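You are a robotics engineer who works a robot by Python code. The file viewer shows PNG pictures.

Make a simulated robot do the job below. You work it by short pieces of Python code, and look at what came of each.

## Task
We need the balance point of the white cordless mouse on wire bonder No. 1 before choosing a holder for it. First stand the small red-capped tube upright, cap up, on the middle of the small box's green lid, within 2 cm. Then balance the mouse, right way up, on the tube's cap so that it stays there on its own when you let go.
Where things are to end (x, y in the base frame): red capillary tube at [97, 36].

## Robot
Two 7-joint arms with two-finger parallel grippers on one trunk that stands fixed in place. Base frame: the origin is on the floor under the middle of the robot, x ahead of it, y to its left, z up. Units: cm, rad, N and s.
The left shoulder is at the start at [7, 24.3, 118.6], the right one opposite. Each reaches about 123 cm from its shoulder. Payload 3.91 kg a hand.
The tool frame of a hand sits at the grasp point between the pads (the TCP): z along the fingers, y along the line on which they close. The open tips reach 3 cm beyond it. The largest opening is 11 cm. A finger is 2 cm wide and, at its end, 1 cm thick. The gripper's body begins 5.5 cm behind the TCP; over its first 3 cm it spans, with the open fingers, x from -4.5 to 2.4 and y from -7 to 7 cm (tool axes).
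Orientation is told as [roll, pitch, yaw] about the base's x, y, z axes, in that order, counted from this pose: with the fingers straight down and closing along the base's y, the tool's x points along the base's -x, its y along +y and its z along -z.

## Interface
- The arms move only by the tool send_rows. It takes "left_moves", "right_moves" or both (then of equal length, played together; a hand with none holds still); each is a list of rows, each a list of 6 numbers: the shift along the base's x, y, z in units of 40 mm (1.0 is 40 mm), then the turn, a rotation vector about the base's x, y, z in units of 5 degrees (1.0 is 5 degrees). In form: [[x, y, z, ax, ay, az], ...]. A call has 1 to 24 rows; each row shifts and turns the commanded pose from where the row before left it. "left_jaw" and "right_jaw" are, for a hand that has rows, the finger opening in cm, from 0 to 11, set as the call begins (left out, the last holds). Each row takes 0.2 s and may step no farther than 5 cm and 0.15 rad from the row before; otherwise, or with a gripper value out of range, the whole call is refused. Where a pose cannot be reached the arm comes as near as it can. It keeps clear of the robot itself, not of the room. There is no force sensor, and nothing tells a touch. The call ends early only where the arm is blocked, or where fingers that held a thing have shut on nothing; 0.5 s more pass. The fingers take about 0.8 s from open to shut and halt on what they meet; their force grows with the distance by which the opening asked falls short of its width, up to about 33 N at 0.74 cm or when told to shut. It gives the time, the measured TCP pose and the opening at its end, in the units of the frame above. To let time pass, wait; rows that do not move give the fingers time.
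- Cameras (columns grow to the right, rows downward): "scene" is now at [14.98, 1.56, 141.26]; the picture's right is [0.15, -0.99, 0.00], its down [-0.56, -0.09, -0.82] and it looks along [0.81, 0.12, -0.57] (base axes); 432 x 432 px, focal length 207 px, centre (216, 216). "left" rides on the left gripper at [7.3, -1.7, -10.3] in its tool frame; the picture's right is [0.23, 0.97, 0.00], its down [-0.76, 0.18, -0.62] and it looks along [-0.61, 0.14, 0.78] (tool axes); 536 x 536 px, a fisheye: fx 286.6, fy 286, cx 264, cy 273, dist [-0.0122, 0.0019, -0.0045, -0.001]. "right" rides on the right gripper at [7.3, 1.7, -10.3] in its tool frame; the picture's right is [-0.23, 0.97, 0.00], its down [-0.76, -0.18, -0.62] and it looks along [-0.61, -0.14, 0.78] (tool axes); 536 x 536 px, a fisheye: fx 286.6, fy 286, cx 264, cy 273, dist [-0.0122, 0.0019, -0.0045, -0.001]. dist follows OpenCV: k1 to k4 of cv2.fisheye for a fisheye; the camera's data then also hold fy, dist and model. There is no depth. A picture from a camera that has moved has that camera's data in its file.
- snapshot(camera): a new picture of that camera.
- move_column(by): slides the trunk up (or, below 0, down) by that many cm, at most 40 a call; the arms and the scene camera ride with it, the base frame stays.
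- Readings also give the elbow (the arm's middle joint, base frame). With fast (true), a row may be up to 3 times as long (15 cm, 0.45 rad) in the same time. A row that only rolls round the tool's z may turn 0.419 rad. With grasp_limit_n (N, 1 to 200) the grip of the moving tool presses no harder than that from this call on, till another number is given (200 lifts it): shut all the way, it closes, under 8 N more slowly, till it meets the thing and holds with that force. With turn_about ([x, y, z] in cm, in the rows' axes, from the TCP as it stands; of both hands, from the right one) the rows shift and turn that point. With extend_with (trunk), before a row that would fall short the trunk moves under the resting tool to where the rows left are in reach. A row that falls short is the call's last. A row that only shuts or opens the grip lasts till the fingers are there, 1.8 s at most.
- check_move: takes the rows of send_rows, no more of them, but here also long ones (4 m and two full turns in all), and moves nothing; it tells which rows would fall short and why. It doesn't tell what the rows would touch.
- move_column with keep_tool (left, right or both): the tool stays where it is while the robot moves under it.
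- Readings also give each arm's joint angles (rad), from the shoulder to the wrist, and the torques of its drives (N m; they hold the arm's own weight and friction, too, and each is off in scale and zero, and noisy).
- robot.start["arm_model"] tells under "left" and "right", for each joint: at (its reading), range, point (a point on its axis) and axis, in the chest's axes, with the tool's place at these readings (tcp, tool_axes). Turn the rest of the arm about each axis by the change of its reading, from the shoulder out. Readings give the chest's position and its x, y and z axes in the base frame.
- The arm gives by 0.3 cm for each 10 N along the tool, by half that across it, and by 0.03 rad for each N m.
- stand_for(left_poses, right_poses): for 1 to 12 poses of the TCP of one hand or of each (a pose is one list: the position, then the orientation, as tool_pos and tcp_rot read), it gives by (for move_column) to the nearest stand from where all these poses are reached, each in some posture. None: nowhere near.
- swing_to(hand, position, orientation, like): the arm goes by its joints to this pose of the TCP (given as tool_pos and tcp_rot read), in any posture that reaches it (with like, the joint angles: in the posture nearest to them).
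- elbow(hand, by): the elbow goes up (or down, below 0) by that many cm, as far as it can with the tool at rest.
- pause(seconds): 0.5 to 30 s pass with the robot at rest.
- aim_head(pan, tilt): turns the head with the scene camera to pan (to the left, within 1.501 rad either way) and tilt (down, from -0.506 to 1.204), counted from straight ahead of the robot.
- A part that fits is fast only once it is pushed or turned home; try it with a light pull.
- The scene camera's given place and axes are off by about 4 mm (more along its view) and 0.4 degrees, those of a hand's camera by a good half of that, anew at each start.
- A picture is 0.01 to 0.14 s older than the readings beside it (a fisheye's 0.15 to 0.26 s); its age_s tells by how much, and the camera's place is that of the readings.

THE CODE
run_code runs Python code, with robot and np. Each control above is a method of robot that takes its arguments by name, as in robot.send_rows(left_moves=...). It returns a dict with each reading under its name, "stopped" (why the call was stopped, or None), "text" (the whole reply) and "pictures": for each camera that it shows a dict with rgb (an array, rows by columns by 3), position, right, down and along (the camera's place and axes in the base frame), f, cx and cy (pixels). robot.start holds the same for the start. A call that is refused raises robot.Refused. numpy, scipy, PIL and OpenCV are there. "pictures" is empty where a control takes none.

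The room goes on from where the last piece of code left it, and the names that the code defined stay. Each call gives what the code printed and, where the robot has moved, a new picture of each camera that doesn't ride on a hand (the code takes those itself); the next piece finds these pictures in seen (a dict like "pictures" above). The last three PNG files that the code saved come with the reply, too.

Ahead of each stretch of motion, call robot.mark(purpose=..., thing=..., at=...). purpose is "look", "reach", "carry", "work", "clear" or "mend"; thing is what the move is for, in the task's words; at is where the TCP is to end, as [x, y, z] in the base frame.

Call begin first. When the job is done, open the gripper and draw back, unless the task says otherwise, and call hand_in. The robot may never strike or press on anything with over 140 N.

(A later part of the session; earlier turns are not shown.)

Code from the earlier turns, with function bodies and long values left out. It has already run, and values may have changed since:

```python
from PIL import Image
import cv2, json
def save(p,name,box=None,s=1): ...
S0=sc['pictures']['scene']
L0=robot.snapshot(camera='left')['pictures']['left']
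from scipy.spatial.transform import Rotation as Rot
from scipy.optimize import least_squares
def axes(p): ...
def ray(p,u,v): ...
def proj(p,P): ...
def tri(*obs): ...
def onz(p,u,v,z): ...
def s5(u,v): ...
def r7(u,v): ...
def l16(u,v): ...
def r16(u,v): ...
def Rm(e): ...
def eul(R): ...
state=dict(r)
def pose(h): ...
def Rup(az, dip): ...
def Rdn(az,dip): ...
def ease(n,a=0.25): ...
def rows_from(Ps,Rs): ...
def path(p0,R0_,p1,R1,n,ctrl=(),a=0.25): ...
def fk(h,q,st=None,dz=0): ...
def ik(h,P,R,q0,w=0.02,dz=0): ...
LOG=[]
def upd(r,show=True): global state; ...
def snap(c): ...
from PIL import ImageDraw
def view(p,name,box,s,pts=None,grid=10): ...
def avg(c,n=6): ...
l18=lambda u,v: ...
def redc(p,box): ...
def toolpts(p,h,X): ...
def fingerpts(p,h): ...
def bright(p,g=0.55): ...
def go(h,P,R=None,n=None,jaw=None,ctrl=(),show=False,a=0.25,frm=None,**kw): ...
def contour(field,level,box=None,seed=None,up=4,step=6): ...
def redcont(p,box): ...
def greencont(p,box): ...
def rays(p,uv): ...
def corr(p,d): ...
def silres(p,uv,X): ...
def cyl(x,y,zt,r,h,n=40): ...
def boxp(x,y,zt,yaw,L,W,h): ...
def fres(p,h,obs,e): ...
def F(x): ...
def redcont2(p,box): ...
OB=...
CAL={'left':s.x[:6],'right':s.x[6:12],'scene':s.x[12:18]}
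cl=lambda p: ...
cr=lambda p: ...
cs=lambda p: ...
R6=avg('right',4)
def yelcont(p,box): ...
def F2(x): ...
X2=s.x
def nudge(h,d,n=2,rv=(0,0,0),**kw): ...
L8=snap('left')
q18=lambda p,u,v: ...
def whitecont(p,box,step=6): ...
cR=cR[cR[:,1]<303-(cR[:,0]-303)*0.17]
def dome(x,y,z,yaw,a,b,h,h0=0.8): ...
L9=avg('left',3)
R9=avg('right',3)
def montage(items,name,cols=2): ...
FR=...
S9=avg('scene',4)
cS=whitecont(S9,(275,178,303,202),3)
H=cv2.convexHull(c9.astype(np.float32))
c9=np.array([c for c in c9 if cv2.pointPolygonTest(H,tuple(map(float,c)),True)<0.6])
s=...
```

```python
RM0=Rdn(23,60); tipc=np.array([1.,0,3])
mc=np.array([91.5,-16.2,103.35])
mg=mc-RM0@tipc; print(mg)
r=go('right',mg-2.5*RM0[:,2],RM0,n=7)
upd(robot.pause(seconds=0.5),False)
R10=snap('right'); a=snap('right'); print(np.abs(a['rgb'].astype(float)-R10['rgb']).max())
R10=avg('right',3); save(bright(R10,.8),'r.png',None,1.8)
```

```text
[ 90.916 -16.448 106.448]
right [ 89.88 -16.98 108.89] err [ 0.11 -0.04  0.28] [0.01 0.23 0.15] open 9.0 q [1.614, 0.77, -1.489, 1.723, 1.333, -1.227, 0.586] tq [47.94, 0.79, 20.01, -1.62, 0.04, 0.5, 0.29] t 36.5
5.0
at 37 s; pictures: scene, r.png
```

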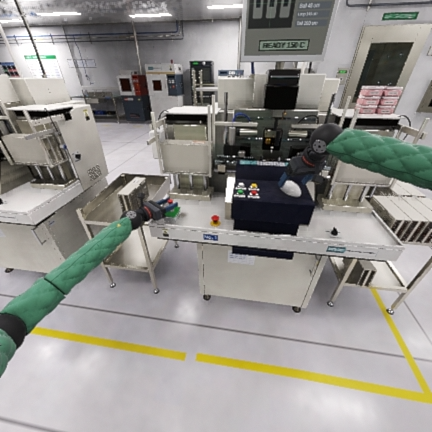

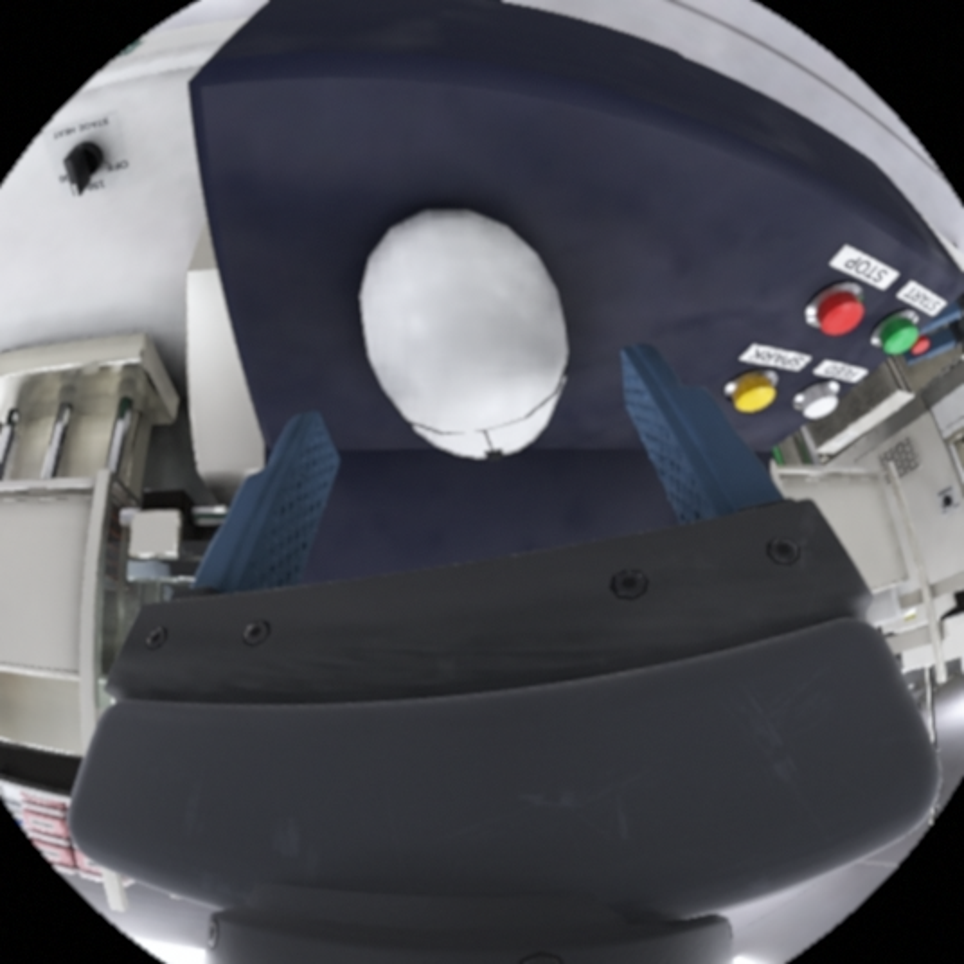

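```python
def hullonly(c,tol=0.6):
    H=cv2.convexHull(c.astype(np.float32)); return np.array([x for x in c if cv2.pointPolygonTest(H,tuple(map(float,x)),True)<tol])
c10=hullonly(whitecont(R10,(190,105,330,265),12)); c10=c10[np.hypot(*(c10-[274,252]).T)>8]
def labelc(p,box):
    im=np.asarray(p['rgb'],float).min(2); c=contour(im,120,box,step=1); M=cv2.moments(cv2.convexHull(c.astype(np.float32))); return M['m10']/M['m00'],M['m01']/M['m00']
a9,a10=labelc(R9,(375,168,416,187)),labelc(R10,(408,189,451,207)); b9,b10=labelc(R9,(414,122,453,149)),labelc(R10,(458,133,501,161))
print(a9,a10,tri((cr(R9),*a9),(cr(R10),*a10),(cr(R6),388.9,282)),tri((cr(R9),*a9),(cr(R10),*a10)),tri((cr(R9),*b9),(cr(R10),*b10)))
def dome2(x,y,z,yaw,a,b,h,n=20,ph0=0,nr=6,sk=0):
    t,ph=np.meshgrid(ph0+np.linspace(0,2*np.pi,n,endpoint=False),np.linspace(0,np.pi/2,nr)); t=t.ravel();ph=ph.ravel()
    P=np.c_[a*np.cos(t)*np.cos(ph)+sk*np.sin(ph),b*np.sin(t)*np.cos(ph),h*np.sin(ph)]
    return P@Rot.from_euler('z',yaw).as_matrix().T+[x,y,z]
MV=[(cs(S9),cS,.5),(cr(R6),cR,.5),(cr(R9),c9,1),(cr(R10),c10,1)]
for n,nr in [(48,10),(16,5),(16,4),(18,5),(20,5),(20,6),(24,6),(24,7)]:
  for ph0 in (0,np.pi/n):
    s=least_squares(lambda x:np.concatenate([w*silres(p,c,dome2(*x[:7],n,ph0,nr,x[7])) for p,c,w in MV]),[91.3,-16.3,103.3,.4,5.5,3.1,3.5,0]); print(n,nr,round(ph0,2),s.x,s.fun.std().round(3))
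view(bright(R10,.6),'a.png',(190,105,330,265),6)
```

```text
(397.6463564610866, 178.36093979441995) (430.6795097018594, 198.38906841907405) (array([ 90.8 ,  -2.57, 103.06]), [array([ 0.1, -0.3]), array([ 0.1, -0.2]), array([0. , 0.3])]) (array([ 90.86,  -2.51, 103.03]), [array([ 0.1, -0.1]), array([-0.,  0.])]) (array([ 84.72,  -2.55, 103.04]), [array([-0. ,  0.1]), array([ 0.1, -0.2])])
48 10 0 [ 91.886 -15.884 103.009   0.4     5.542   3.247   3.588   0.291] 0.719
48 10 0.07 [ 91.934 -15.865 102.955   0.402   5.557   3.254   3.686   0.151] 0.721
16 5 0 [ 91.91  -15.875 102.947   0.402   5.583   3.298   3.756   0.174] 0.769
16 5 0.2 [ 92.033 -15.818 102.91    0.407   5.7     3.317   3.869  -0.287] 0.774
16 4 0 [ 91.989 -15.841 103.03    0.399   5.737   3.31    3.707  -0.056] 0.873
16 4 0.2 [ 92.021 -15.832 103.041   0.399   5.781   3.315   3.644  -0.092] 0.876
18 5 0 [ 92.023 -15.823 102.859   0.409   5.635   3.309   3.934  -0.203] 0.74
18 5 0.17 [ 91.991 -15.84  103.056   0.397   5.747   3.29    3.582  -0.091] 0.772
20 5 0 [ 91.986 -15.843 103.029   0.398   5.709   3.287   3.628  -0.079] 0.713
20 5 0.16 [ 91.982 -15.84  102.868   0.409   5.582   3.3     3.912  -0.072] 0.773
20 6 0 [ 91.97  -15.852 103.01    0.399   5.678   3.281   3.606   0.07 ] 0.71
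20 6 0.16 [ 91.93  -15.864 102.958   0.404   5.591   3.286   3.672   0.216] 0.781
24 6 0 [ 91.925 -15.868 103.066   0.397   5.654   3.266   3.533   0.145] 0.738
24 6 0.13 [ 91.936 -15.861 103.033   0.4     5.642   3.27    3.578   0.136] 0.74
24 7 0 [ 91.887 -15.884 103.019   0.399   5.575   3.262   3.613   0.23 ] 0.724
24 7 0.13 [ 91.921 -15.868 102.999   0.4     5.6     3.265   3.638   0.148] 0.73
at 37 s; pictures: a.png
```

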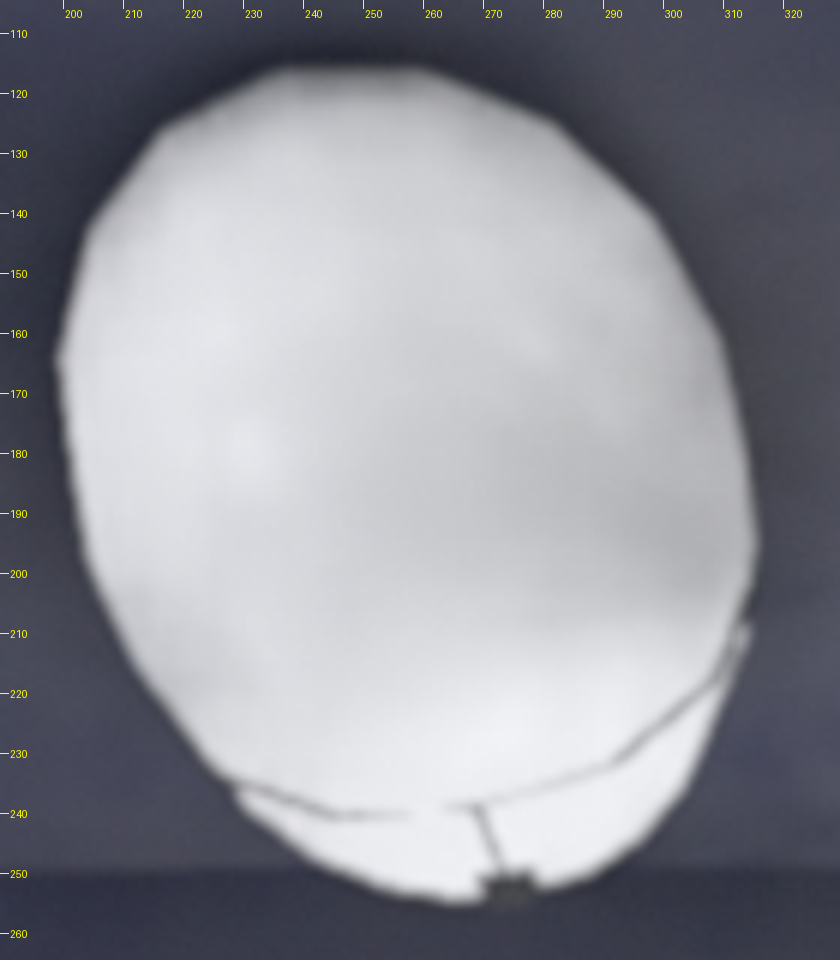

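```python
mc=np.array([91.77,-15.94,103.28]); mg=mc-RM0@tipc
r=go('right',mg,RM0,n=5,jaw=7.8,a=0.4)
upd(robot.pause(seconds=0.5),False)
R11=avg('right',3); print(toolpts(R11,'right',[[1,3.9,3],[1,-3.9,3],[1,0,3]]))
c11=hullonly(whitecont(R11,(190,115,335,285),12))
M0=np.array([91.97,-15.852,103.01,0.399,5.678,3.281,3.606])
s=least_squares(lambda x:silres(cr(R11),c11,dome2(*x,*M0[4:])),M0[:4],loss='soft_l1');print(s.x,s.fun.std())
view(bright(R11,.6),'a.png',(130,110,400,330),4,proj(cr(R11),dome2(*M0)[:20]),grid=20)
```

```text
right [ 91.01 -16.07 106.19] err [-0.18  0.12 -0.19] [ 0.08 -0.05  0.23] open 7.79 q [1.583, 0.749, -1.496, 1.7, 1.3, -1.199, 0.59] tq [49.61, 0.63, 20.25, -0.69, 0.01, 0.54, 0.15] t 38.3
[[ 90.057 -12.212 103.116]
 [ 93.134 -19.379 103.109]
 [ 91.595 -15.796 103.113]]
[ 92.156 -15.943 103.054   0.384] 2.4151529969674153
at 39 s; pictures: scene, a.png
```

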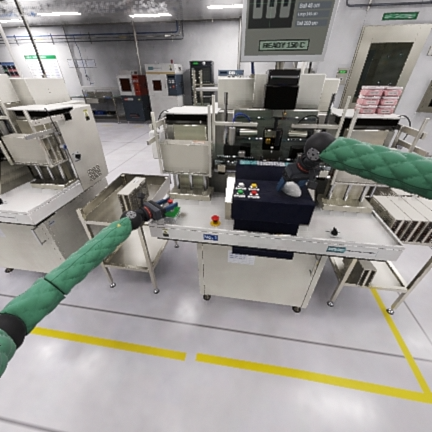

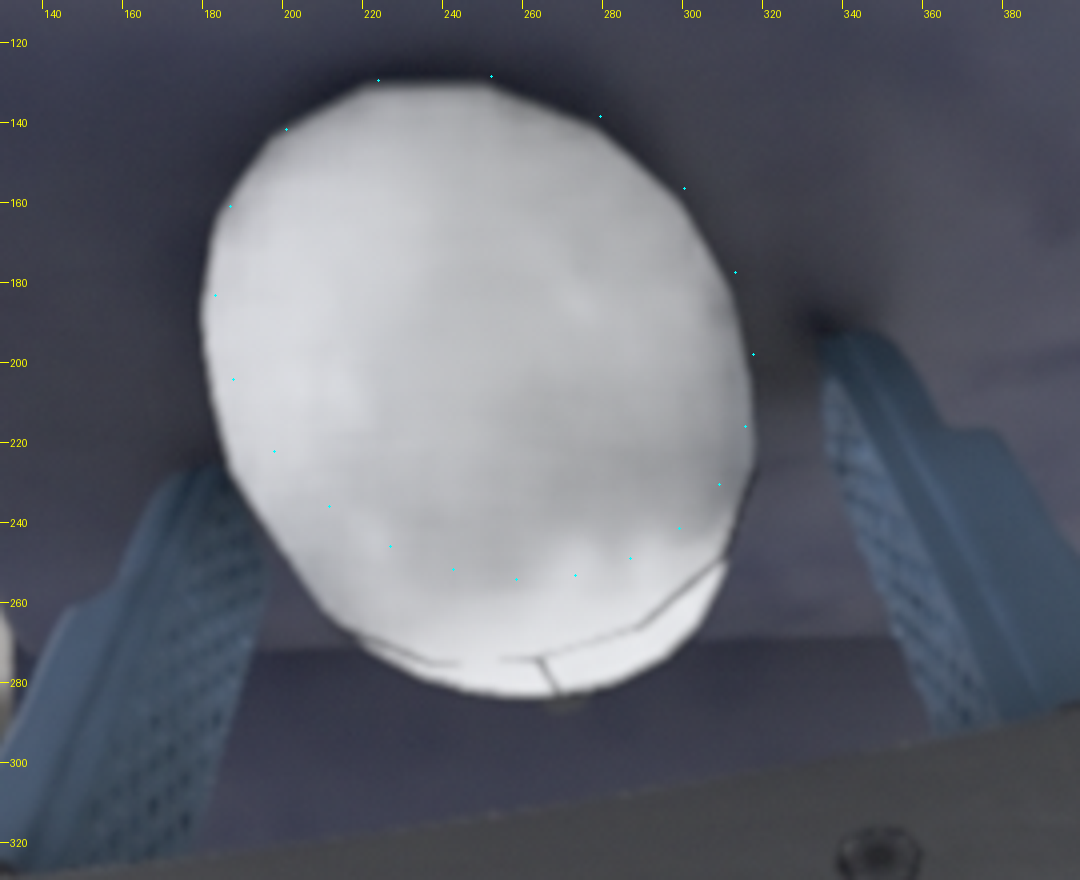

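```python
nudge('right',[0.25,-0.15,0.08],n=1)
nudge('right',[0,0,0],n=1,right_jaw=0,grasp_limit_n=15)
upd(robot.pause(seconds=0.5),False); print(state['right_opening'],state['right_joint torques'])
R12=avg('right',3); print(toolpts(R12,'right',[[1,0,3]]))
c12=hullonly(whitecont(R12,(165,115,335,295),12))
s=least_squares(lambda x:silres(cr(R12),c12,dome2(*x,*M0[4:])),M0[:4],loss='soft_l1');print(s.x,s.fun.std())
view(bright(R12,.6),'a.png',(130,110,400,330),4,proj(cr(R12),dome2(*M0)[:20]),grid=20)
```

```text
right [91.28, -16.2, 106.25] [0.003, -0.525, 0.405] open 7.79 tq [50.18, 0.47, 19.83, -1.68, 0.06, 0.3, 0.24] t 39.5
right [91.32, -16.17, 106.3] [-0.001, -0.525, 0.402] open 6.07 tq [49.4, 0.7, 18.94, -1.64, 0.29, 0.4, 0.22] t 41.2
6.07 [48.4, -0.2, 19.17, -1.63, 0.2, 0.41, 0.25]
[[ 91.909 -15.923 103.203]]
[ 91.968 -16.088 103.176   0.42 ] 0.8084353191750718
at 42 s; pictures: scene, a.png
```

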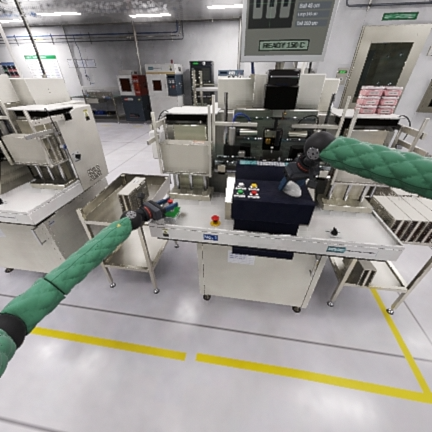

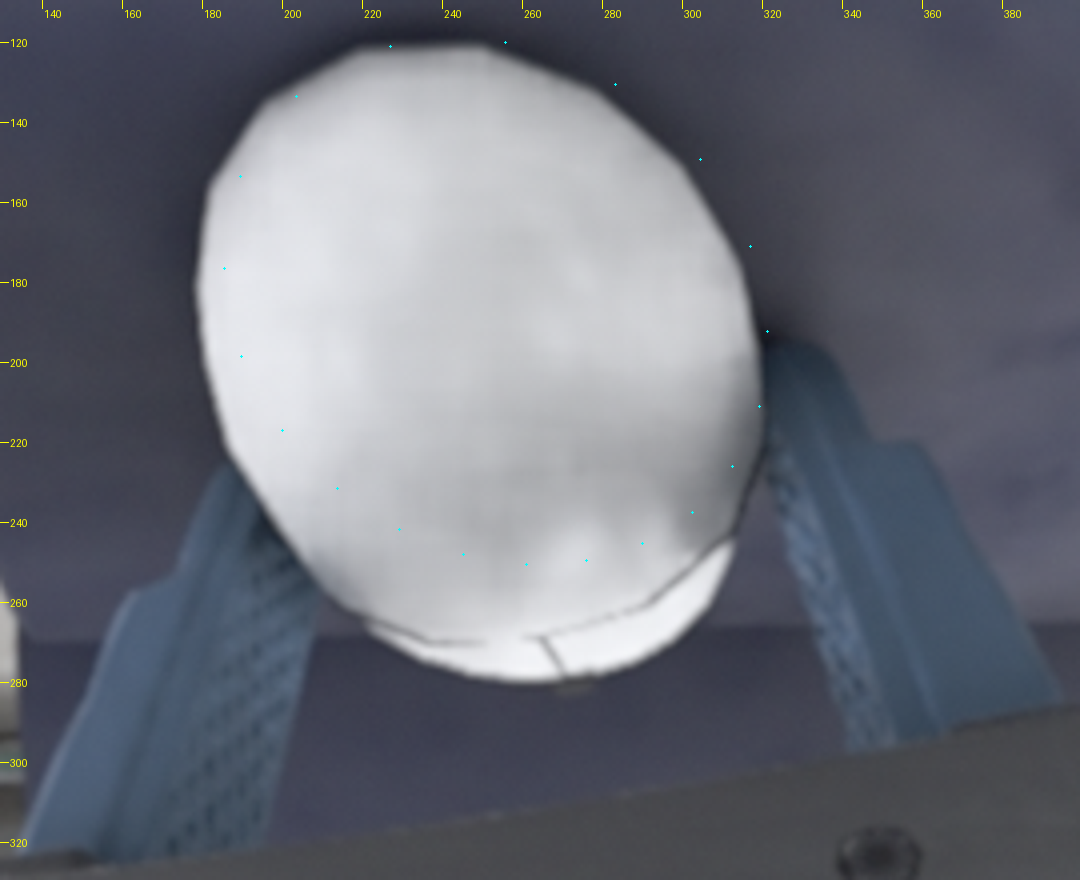

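```python
MGp,MGR=pose('right')
robot.mark(purpose='carry',thing='white cordless mouse',at=[96.6,35.5,94.5])
r=go('right',MGp+[0,0,2.5],n=5,a=0.4)
upd(robot.pause(seconds=0.5),False)
R13=avg('right',3)
c13=hullonly(whitecont(R13,(165,105,335,295),12))
def cmp(ca,cb):
    H=cv2.convexHull(ca.astype(np.float32)); d=np.array([cv2.pointPolygonTest(H,tuple(map(float,x)),True) for x in cb]); return d.min().round(2),np.median(d).round(2),d.max().round(2)
print(cmp(c12,c13))
view(bright(R13,.6),'a.png',(130,110,400,330),4,c12,grid=20)
# cap in the left camera
L13=avg('left',3); cc=redcont(L13,(235,195,310,262)); c8=redcont(L8,(230,190,310,280))
def fc(x): return np.r_[silres(cl(L13),cc,cyl(*x)),silres(cl(L8),c8,cyl(*x))]
s=least_squares(fc,[97,36,91.2,1.13,1],loss='soft_l1'); print(s.x,s.fun.std())
s2=least_squares(lambda x:silres(cl(L13),cc,cyl(*x[:3],1.135,x[3])),[97,36,91.2,1],loss='soft_l1'); print(s2.x,s2.fun.std())
print(toolpts(L13,'left',[[1,-3.5,1.2],[1,3.5,1.2],[1,0,3],[1,0,-2]]))
view(L13,'b.png',(190,180,350,320),6,proj(cl(L13),cyl(*s.x)))
```

```text
right [ 91.25 -16.36 108.68] err [-0.07 -0.19 -0.12] [0.02 0.07 0.09] open 6.07 q [1.614, 0.745, -1.491, 1.688, 1.33, -1.223, 0.579] tq [50.85, 0.7, 20.26, -1.5, -0.01, 0.41, 0.18] t 42.9
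(np.float64(-1.23), np.float64(-0.21), np.float64(0.88))
[97.027 35.879 91.274  1.098  1.107] 1.191938980746899
[97.341 35.683 91.076  1.124] 0.48164269657851455
[[98.946 38.87  90.879]
 [94.934 33.134 90.908]
 [98.415 34.971 90.884]
 [94.318 37.837 90.911]]
at 43 s; pictures: scene, a.png, b.png
```

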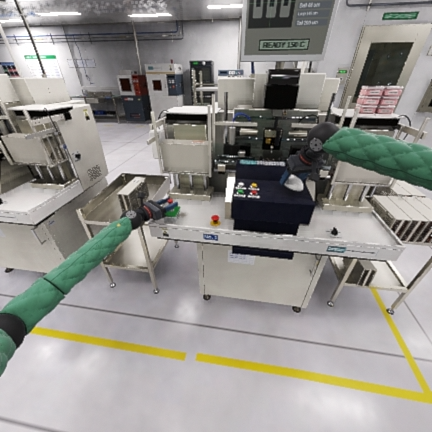

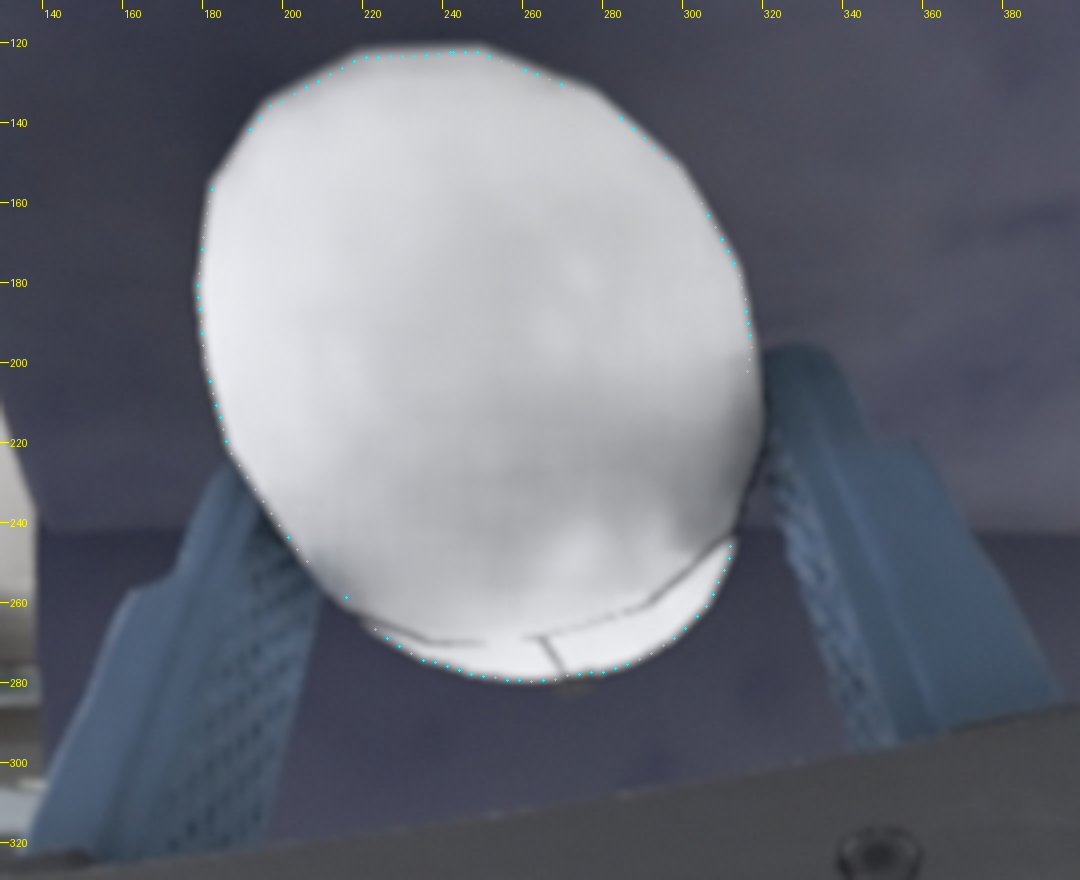

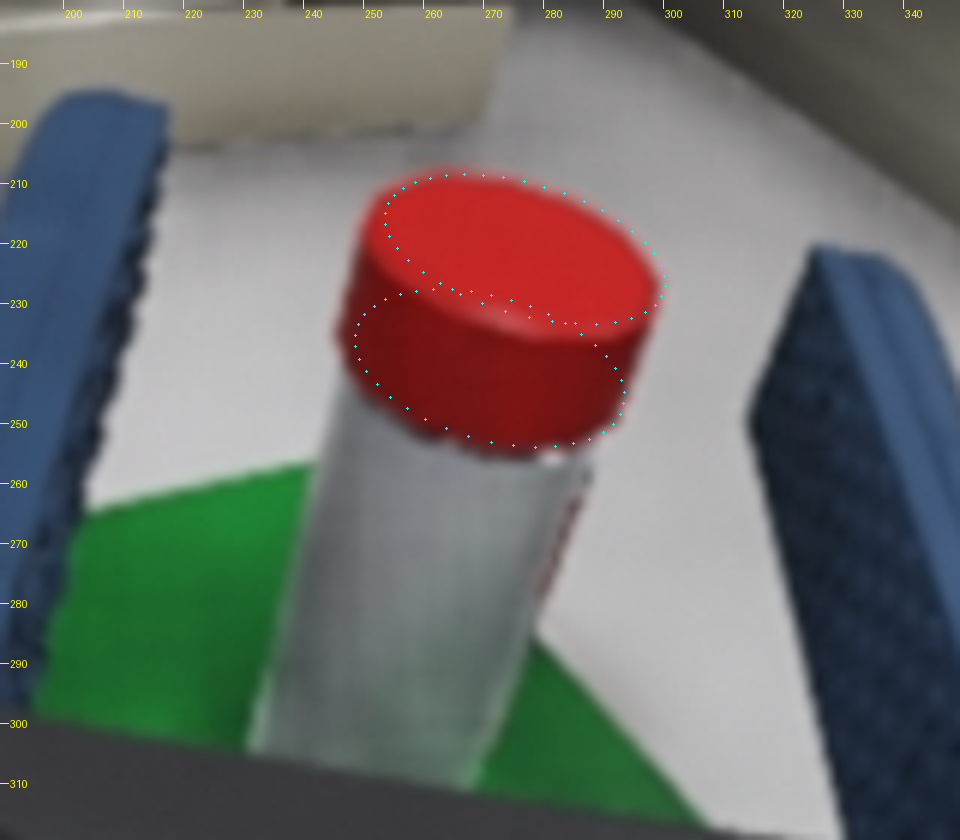

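```python
CAPT=np.array([97.05,35.92,91.25])
RM1=Rot.from_euler('z',np.radians(55)-0.41).as_matrix()@MGR
mt=MGR.T@(np.array([91.97,-15.92,103.03])-MGp); print(mt)   # mouse's bottom centre in the tool frame
U=np.array([np.cos(np.radians(55)),np.sin(np.radians(55)),0]); W=np.array([-U[1],U[0],0]); ZZ=np.array([0,0,1.])
hov=CAPT+5.0*ZZ-RM1@mt
p0,Rr=pose('right')
rows=path(p0,Rr,hov,RM1,24,ctrl=[p0+[-2,3,9],np.array([88,24,118]),hov+[-1,-1.5,10]],a=0.3)
print(np.cumsum(np.array(rows)[:,:3]*4,0)+p0)
ck=robot.check_move(right_moves=rows)['text']; print(ck)
if 'every row' in ck:
    r=upd(robot.send_rows(right_moves=rows))
    upd(robot.pause(seconds=0.5),False)
    L14=avg('left',3);R14=avg('right',3); save(L14,'l.png',None,1.8); save(R14,'r.png',None,1.8)
```

```text
[ 1.037 -0.021  3.178]
[[ 91.217 -16.317 108.838]
 [ 91.119 -16.116 109.271]
 [ 90.96  -15.651 109.957]
 [ 90.75  -14.745 110.842]
 [ 90.505 -13.193 111.853]
 [ 90.255 -10.796 112.894]
 [ 90.045  -7.404 113.851]
 [ 89.936  -3.141 114.57 ]
 [ 89.971   1.443 114.94 ]
 [ 90.155   6.156 114.971]
 [ 90.488  10.827 114.674]
 [ 90.961  15.312 114.066]
 [ 91.56   19.491 113.162]
 [ 92.263  23.268 111.983]
 [ 93.039  26.572 110.549]
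 [ 93.853  29.355 108.885]
 [ 94.662  31.595 107.016]
 [ 95.344  33.151 105.176]
 [ 95.855  34.136 103.524]
 [ 96.206  34.73  102.116]
 [ 96.426  35.071 100.994]
 [ 96.55   35.254 100.179]
 [ 96.609  35.341  99.685]
 [ 96.626  35.367  99.52 ]]
every row is in reach
clock: 48.5
left_tool_pos: [95.98, 36.69, 89.88]
left_tcp_rot: [0.692, 1.563, -3.061]
left_opening: 5.5
left_joint angles: [0.569, 0.766, -0.524, 1.51, -1.107, 0.314, -1.124]
left_joint torques: [37.03, 21.17, 15.58, 15.36, 0.43, 0.37, 0.46]
left_elbow: [31.4, 60.33, 86.37]
right_tool_pos: [96.79, 35.71, 99.41]
right_tcp_rot: [0.008, -0.527, 0.947]
right_opening: 6.07
right_joint angles: [1.496, -0.145, -1.461, 0.86, 1.408, -1.077, 0.054]
right_joint torques: [59.87, -1.27, 14.51, 1.79, 0.12, 0.68, 0.27]
right_elbow: [59.89, -12.91, 115.47]
right joints allow a turn about the tool's z of: [2.967, -2.967]
trunk travel left (down, up): [-63.1, 30.9]
chest position: [1.36, 0.6, 118.74]
chest axes: [[0.9999, 0.0, -0.011], [-0.0001, 1.0, -0.0048], [0.011, 0.0048, 0.9999]]
head pan, tilt: [0.15, 0.597]
at 49 s; pictures: scene, l.png, r.png
```

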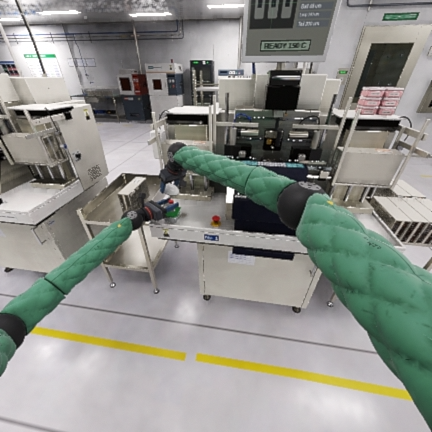

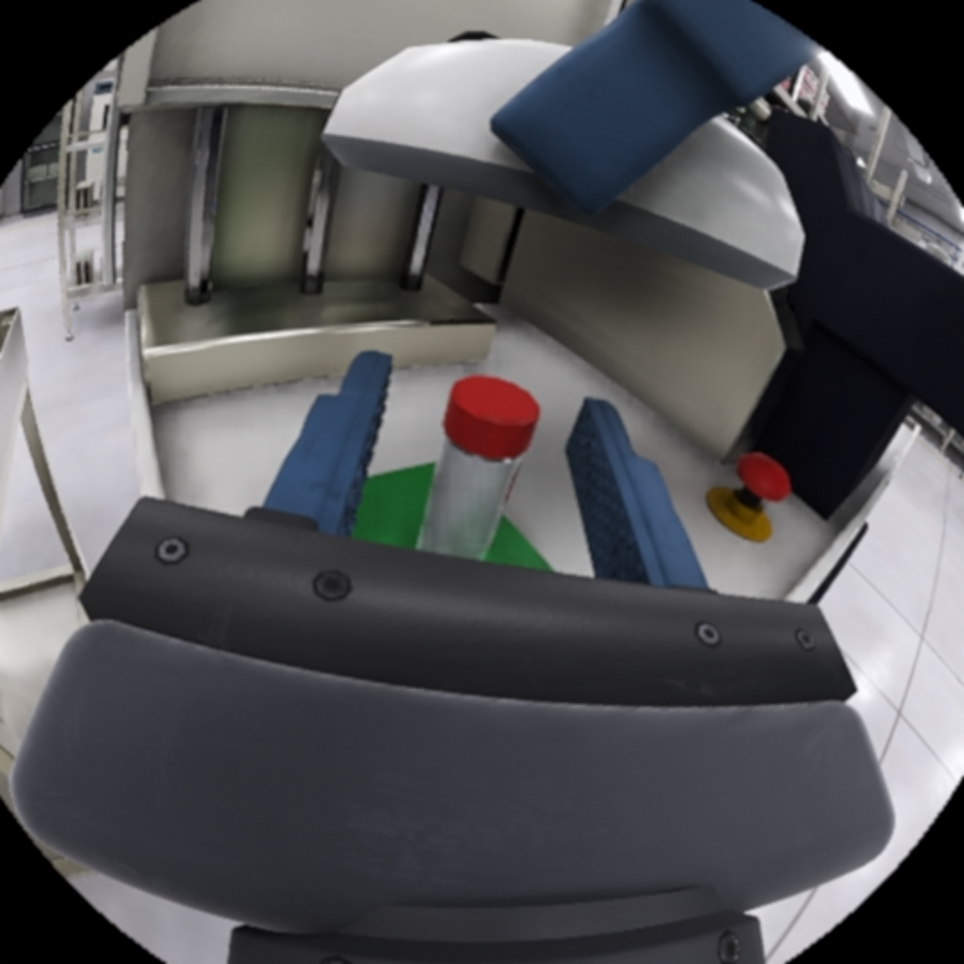

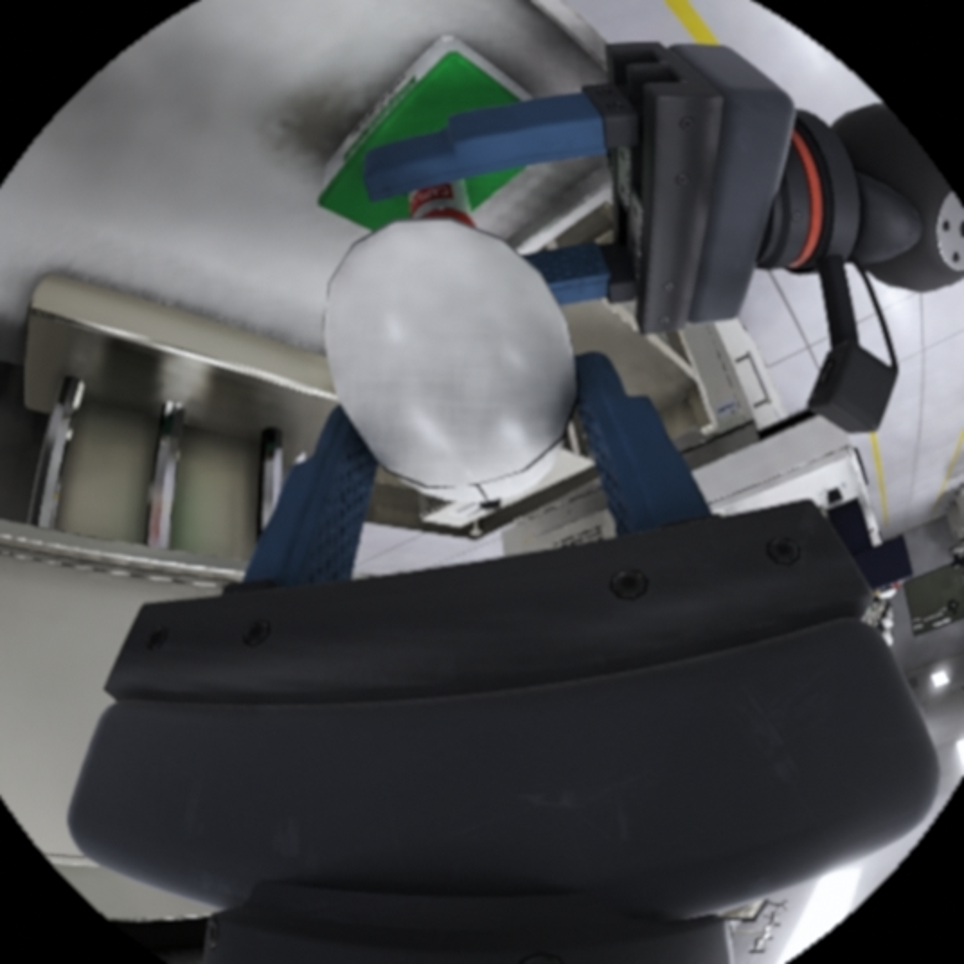

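```python
def rectify(p,O,e1,e2,r1,r2,s,name,pts=None,g=.7):
    a=np.arange(r1[0],r1[1],1/s); b=np.arange(r2[1],r2[0],-1/s); A,B=np.meshgrid(a,b)
    X=O+A.reshape(-1,1)*e1+B.reshape(-1,1)*e2; uv=proj(p,X).astype(np.float32).reshape(*A.shape,2)
    im=cv2.remap(np.asarray(bright(p,g)['rgb'],np.float32),uv[...,0],uv[...,1],cv2.INTER_CUBIC)
    im=Image.fromarray(np.clip(im,0,255).astype(np.uint8)); d=ImageDraw.Draw(im)
    for i in range(int(np.ceil(r1[0])),int(r1[1])+1):
        d.text(((i-r1[0])*s,0),str(i),fill='yellow')
        for j in range(int(np.ceil(r2[0])),int(r2[1])+1):
            x,y=(i-r1[0])*s,(r2[1]-j)*s; c='magenta' if i==0 or j==0 else 'yellow'; d.line([x-2,y,x+2,y],fill=c); d.line([x,y-2,x,y+2],fill=c); d.text((0,y),str(j),fill='yellow')
    if pts is not None:
        n=np.cross(e1,e2); D=pts-p['position']; Q=p['position']+D*(((O-p['position'])@n)/(D@n))[:,None]-O
        for q in Q:
            x,y=(q@e1-r1[0])*s,(r2[1]-q@e2)*s; d.ellipse([x-1.5,y-1.5,x+1.5,y+1.5],fill='cyan')
    im.save(name)
def mousepts(p):
    P=dome2(91.97,-15.92,103.03,0.41,*M0[4:]); return toolpts(p,'right',(P-MGp)@MGR)
loc=lambda X:(np.atleast_2d(X)-CAPT)@np.c_[U,W,ZZ]
print(loc(toolpts(L14,'right',[mt])), loc(cl(L14)['position']),loc(cr(R14)['position']))
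rectify(cl(L14),CAPT,-U,ZZ,(-8,8),(-4,11),65,'a.png',np.vstack([mousepts(L14),fingerpts(L14,'right'),cyl(*CAPT,1.12,1.1)]))
rectify(cr(R14),CAPT,-W,ZZ,(-8,5),(-7,4),75,'b.png',np.vstack([fingerpts(L14,'left'),cyl(*CAPT,1.12,1.1),mousepts(L14)[:20]]))
view(bright(R14,.8),'c.png',(165,15,365,185),5,proj(cr(R14),np.vstack([fingerpts(L14,'left'),cyl(*CAPT,1.12,1.1),boxp(97.05,36,85.6,0,9,6,0)])))
```

```text
[[0.384 0.102 4.931]] [[ 1.924 11.513  5.909]] [[-11.798   1.807  13.616]]
at 49 s; pictures: a.png, b.png, c.png
```

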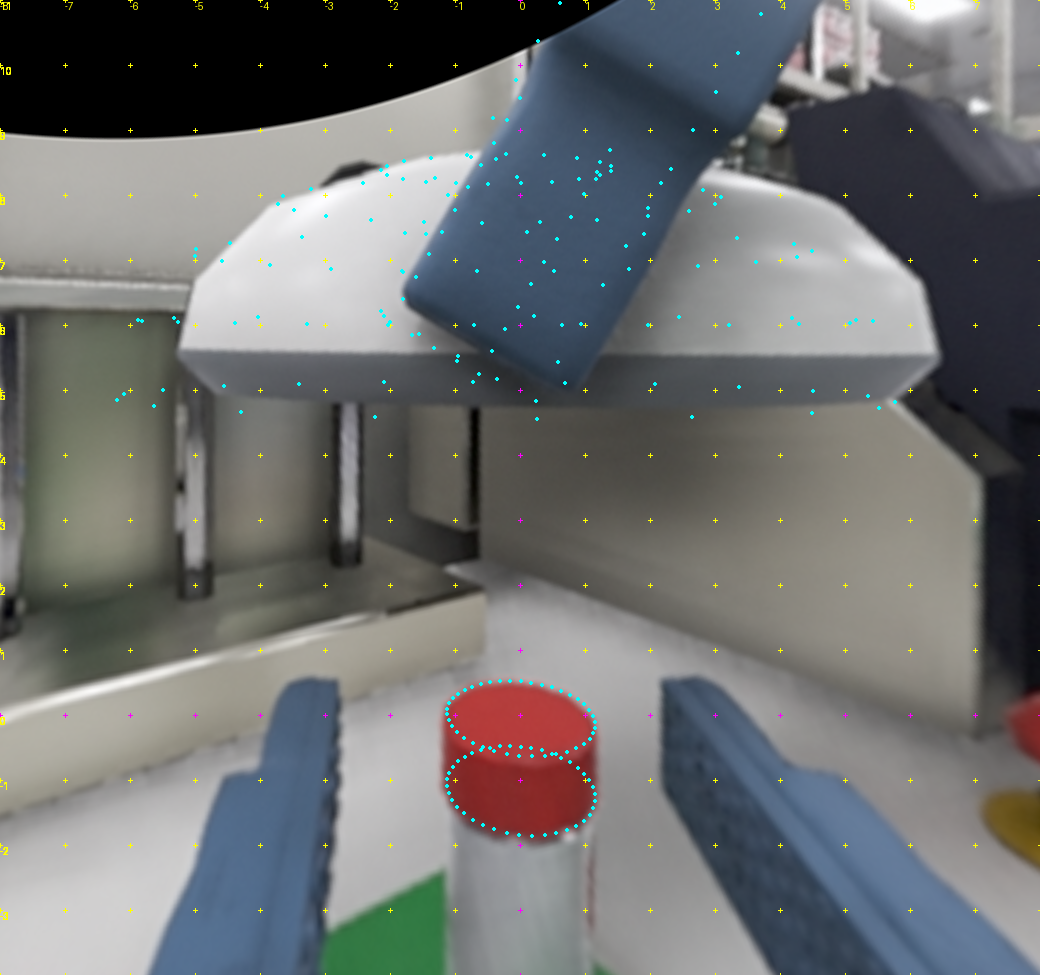

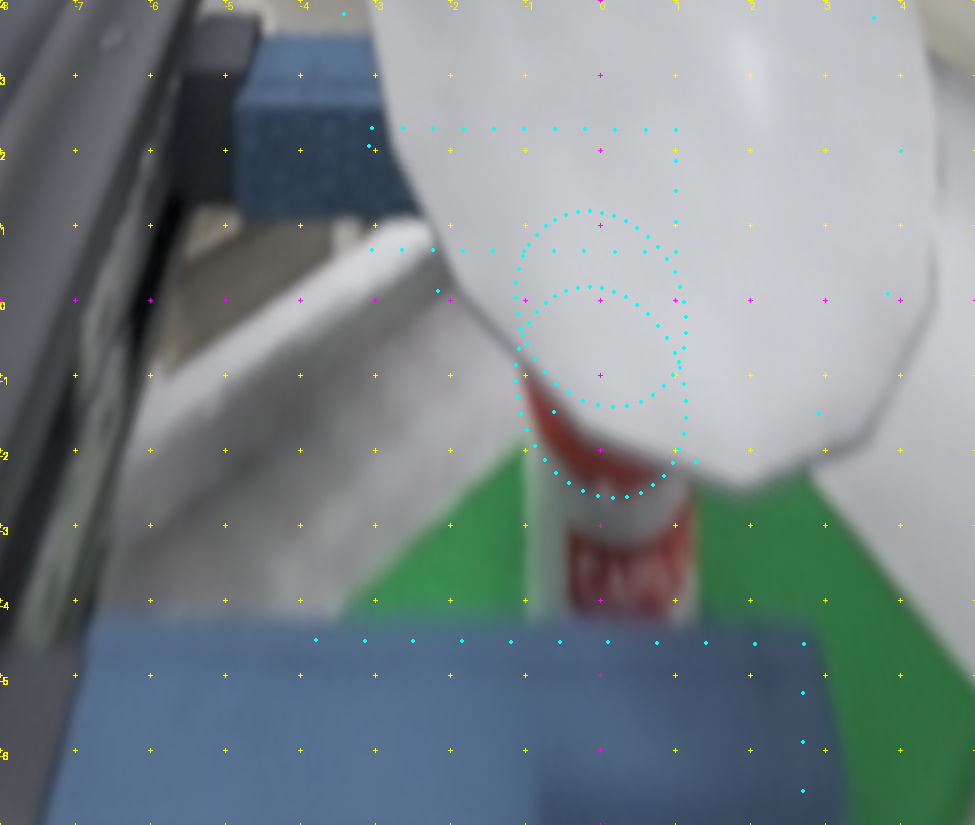

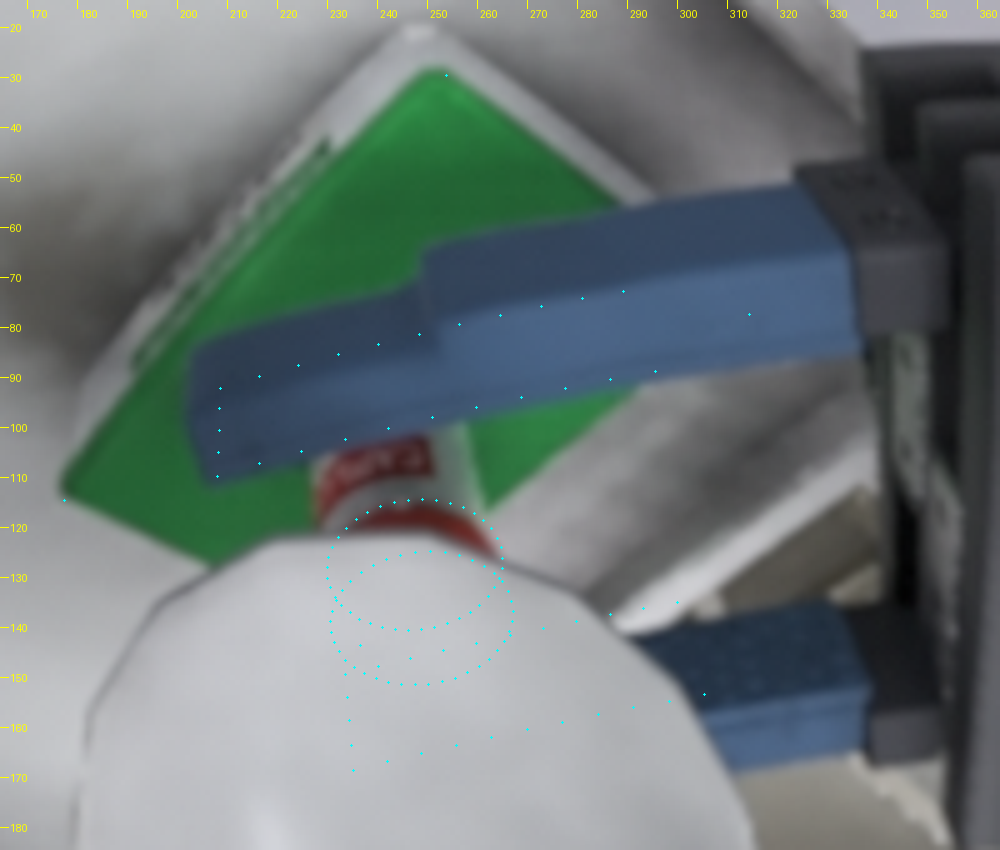

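```python
p0,Rr=pose('right')
r=go('right',p0+0.45*U-0.2*W-4.2*ZZ,Rr,n=7,a=0.4)
upd(robot.pause(seconds=0.5),False); print(state['right_tcp_rot'],state['left_tool_pos'])
L15=avg('left',3);R15=avg('right',3)
print(loc(toolpts(L15,'right',[mt])))
rectify(cl(L15),CAPT,-U,ZZ,(-8,8),(-5,7),65,'a.png',np.vstack([cyl(*CAPT,1.12,1.1)]))
save(bright(R15,.8),'r.png',None,1.8)
```

```text
right [97.12 35.81 95.28] err [-0.08 -0.16  0.03] [0. 0. 0.] open 6.07 q [1.466, -0.161, -1.491, 0.824, 1.41, -1.033, 0.035] tq [59.81, -1.77, 14.67, 1.49, 0.19, 0.57, 0.22] t 50.7
[0.008, -0.527, 0.947] [95.97, 36.71, 89.88]
[[ 0.644 -0.131  0.791]]
at 51 s; pictures: scene, a.png, r.png
```

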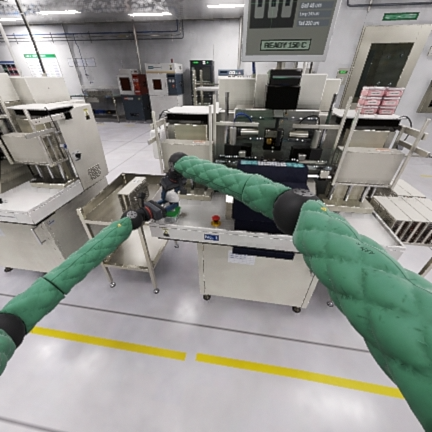

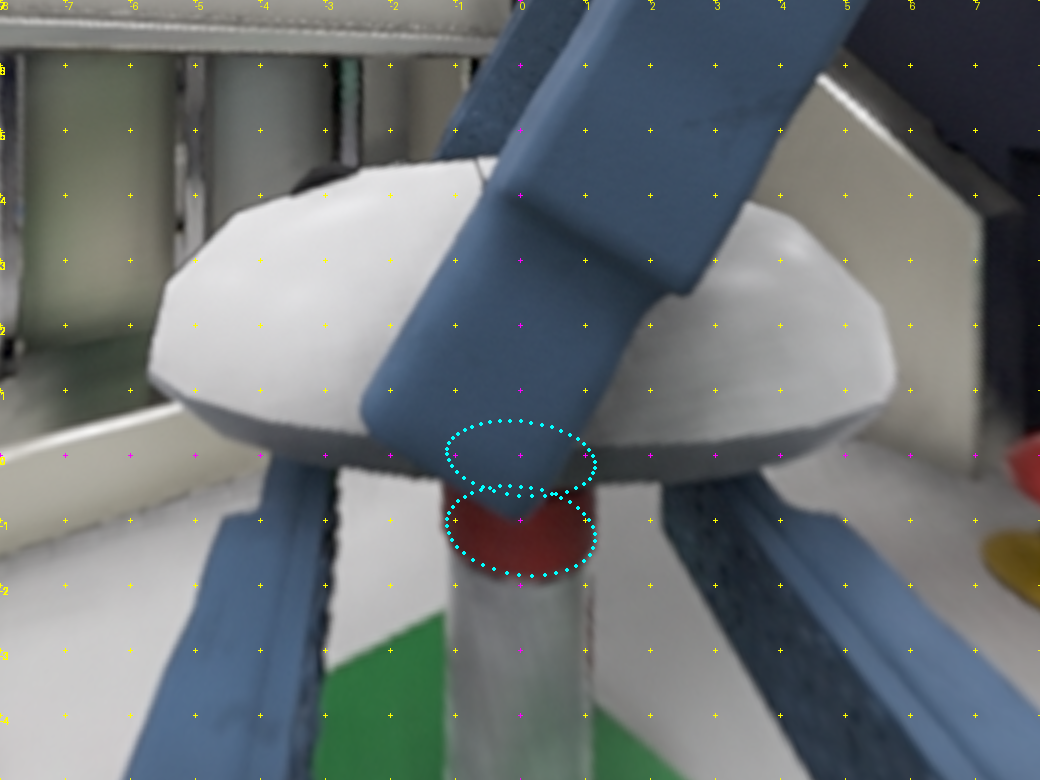

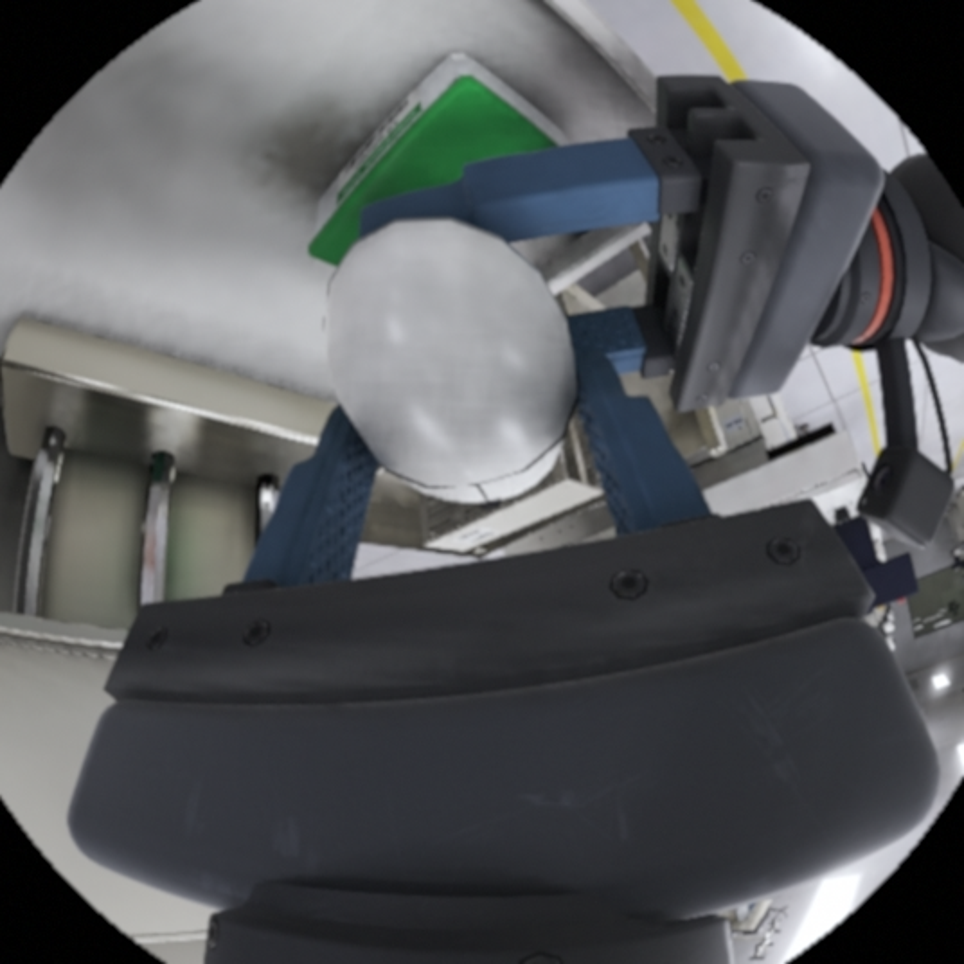

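```python
for p in (R14,R15):
    g=greencont(p,(165,15,320,150)); print(g[g[:,1].argmin()],g[g[:,0].argmin()],proj(cr(p),boxp(97.05,36,85.6,0,9,6,0))[[0,2]].ravel())
print([l['right_joint torques'] for l in LOG[-4:]])
nudge('right',-0.8*ZZ-0.1*U,n=4)
upd(robot.pause(seconds=0.5),False); print(state['right_tool_pos'],state['right_joint torques'])
L16=avg('left',3);R16=avg('right',3)
print(loc(toolpts(L16,'right',[mt])))
rectify(cl(L16),CAPT,-U,ZZ,(-8,8),(-5,7),65,'a.png',np.vstack([cyl(*CAPT,1.12,1.1)]))
```

```text
[250.375  28.125] [177.625 111.375] [253.832  29.612 177.466 114.574]
[257.625  41.375] [171.875 136.875] [262.27   45.395 171.568 144.753]
[[59.87, -1.27, 14.51, 1.79, 0.12, 0.68, 0.27], [59.73, -1.27, 15.01, 1.04, 0.36, 0.51, 0.2], [59.81, -1.77, 14.67, 1.49, 0.19, 0.57, 0.22], [59.49, -1.77, 14.45, 1.1, 0.4, 0.55, 0.3]]
right [97.1, 35.74, 94.54] [0.008, -0.527, 0.947] open 6.07 tq [59.27, -2.94, 14.95, 0.89, 0.37, 0.51, 0.19] t 52.4
[97.1, 35.75, 94.55] [59.21, -2.32, 14.95, 1.2, 0.28, 0.53, 0.23]
[[ 0.592 -0.143  0.031]]
at 53 s; pictures: scene, a.png
```

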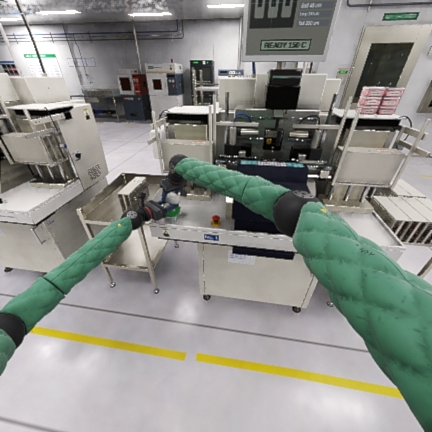

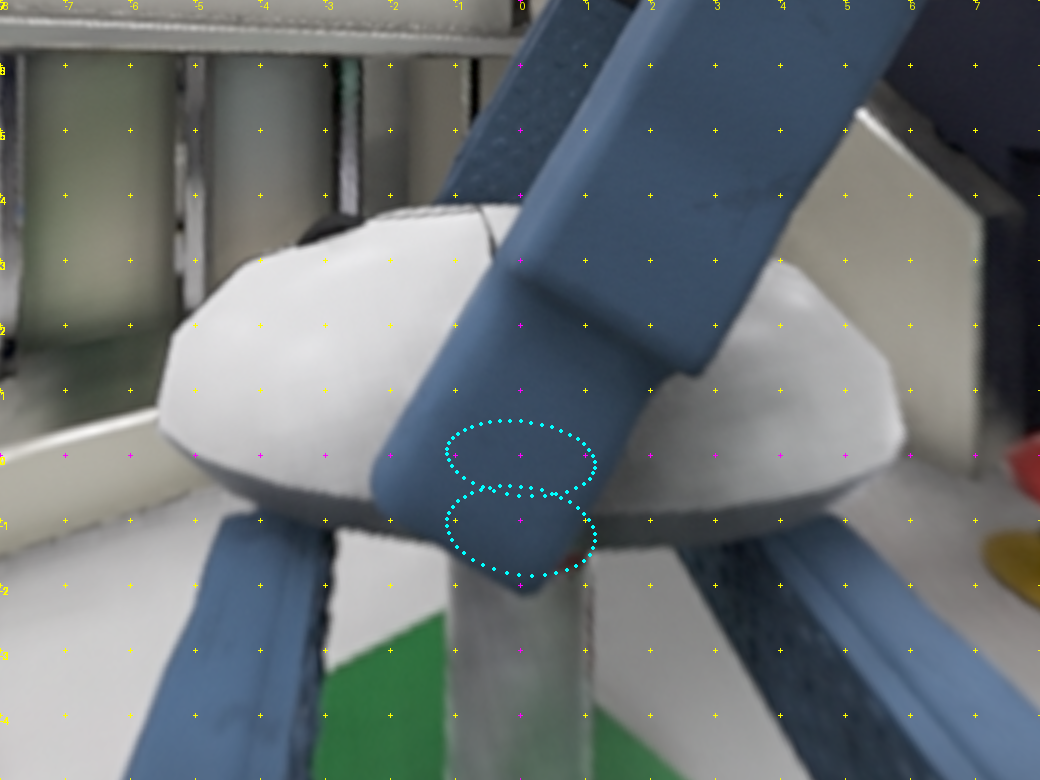

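```python
def track(pa,pb,box):
    A=np.asarray(pa['rgb'],np.float32).mean(2);B=np.asarray(pb['rgb'],np.float32).mean(2)
    T=A[box[1]:box[3],box[0]:box[2]].copy(); w=np.array([[1,0,box[0]],[0,1,box[1]]],np.float32)
    try:
        cc,w=cv2.findTransformECC(T,B,w,cv2.MOTION_TRANSLATION,(3,100,1e-5),None,1); return (w[:,2]-box[:2]).round(2),round(cc,3)
    except Exception as e: return None
def bx(p,u,z,r=14):
    c=proj(cl(p),CAPT-u*U+z*ZZ)[0].round().astype(int); return (c[0]-r,c[1]-r,c[0]+r,c[1]+r)
BX={'wheel':bx(L16,-2.9,3.5,11),'front':bx(L16,-5.3,1.7,10),'rear':bx(L16,5.6,1.4,9),'tube':bx(L16,0,-3.6,24),'bg':(400,245,445,305)}
def rep(pa,pb):
    for k,b in BX.items(): print(k,track(pa,pb,b))
nudge('right',-0.15*ZZ,n=1)
upd(robot.pause(seconds=0.5),False); print(state['right_tool_pos'],state['right_joint torques'])
L17=avg('left',3);R17=avg('right',3); rep(L16,L17)
print(loc(toolpts(L17,'right',[mt])), track(R16,R17,(255,258,290,290)))
```

```text
right [97.07, 35.68, 94.43] [0.008, -0.527, 0.947] open 6.07 tq [59.84, -1.61, 15.35, 1.57, 0.24, 0.48, 0.25] t 53.9
[97.07, 35.68, 94.47] [59.05, -1.75, 14.55, 1.2, 0.38, 0.62, 0.3]
wheel (array([-0.55,  2.62]), 0.995)
front (array([1.76, 2.03]), 0.999)
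rear (array([0.33, 1.87]), 0.997)
tube (array([-0.23,  0.25]), 0.969)
bg (array([0.02, 0.01]), 1.0)
[[ 0.517 -0.159 -0.049]] (array([0.28, 0.11]), 0.996)
at 54 s; pictures: scene
```

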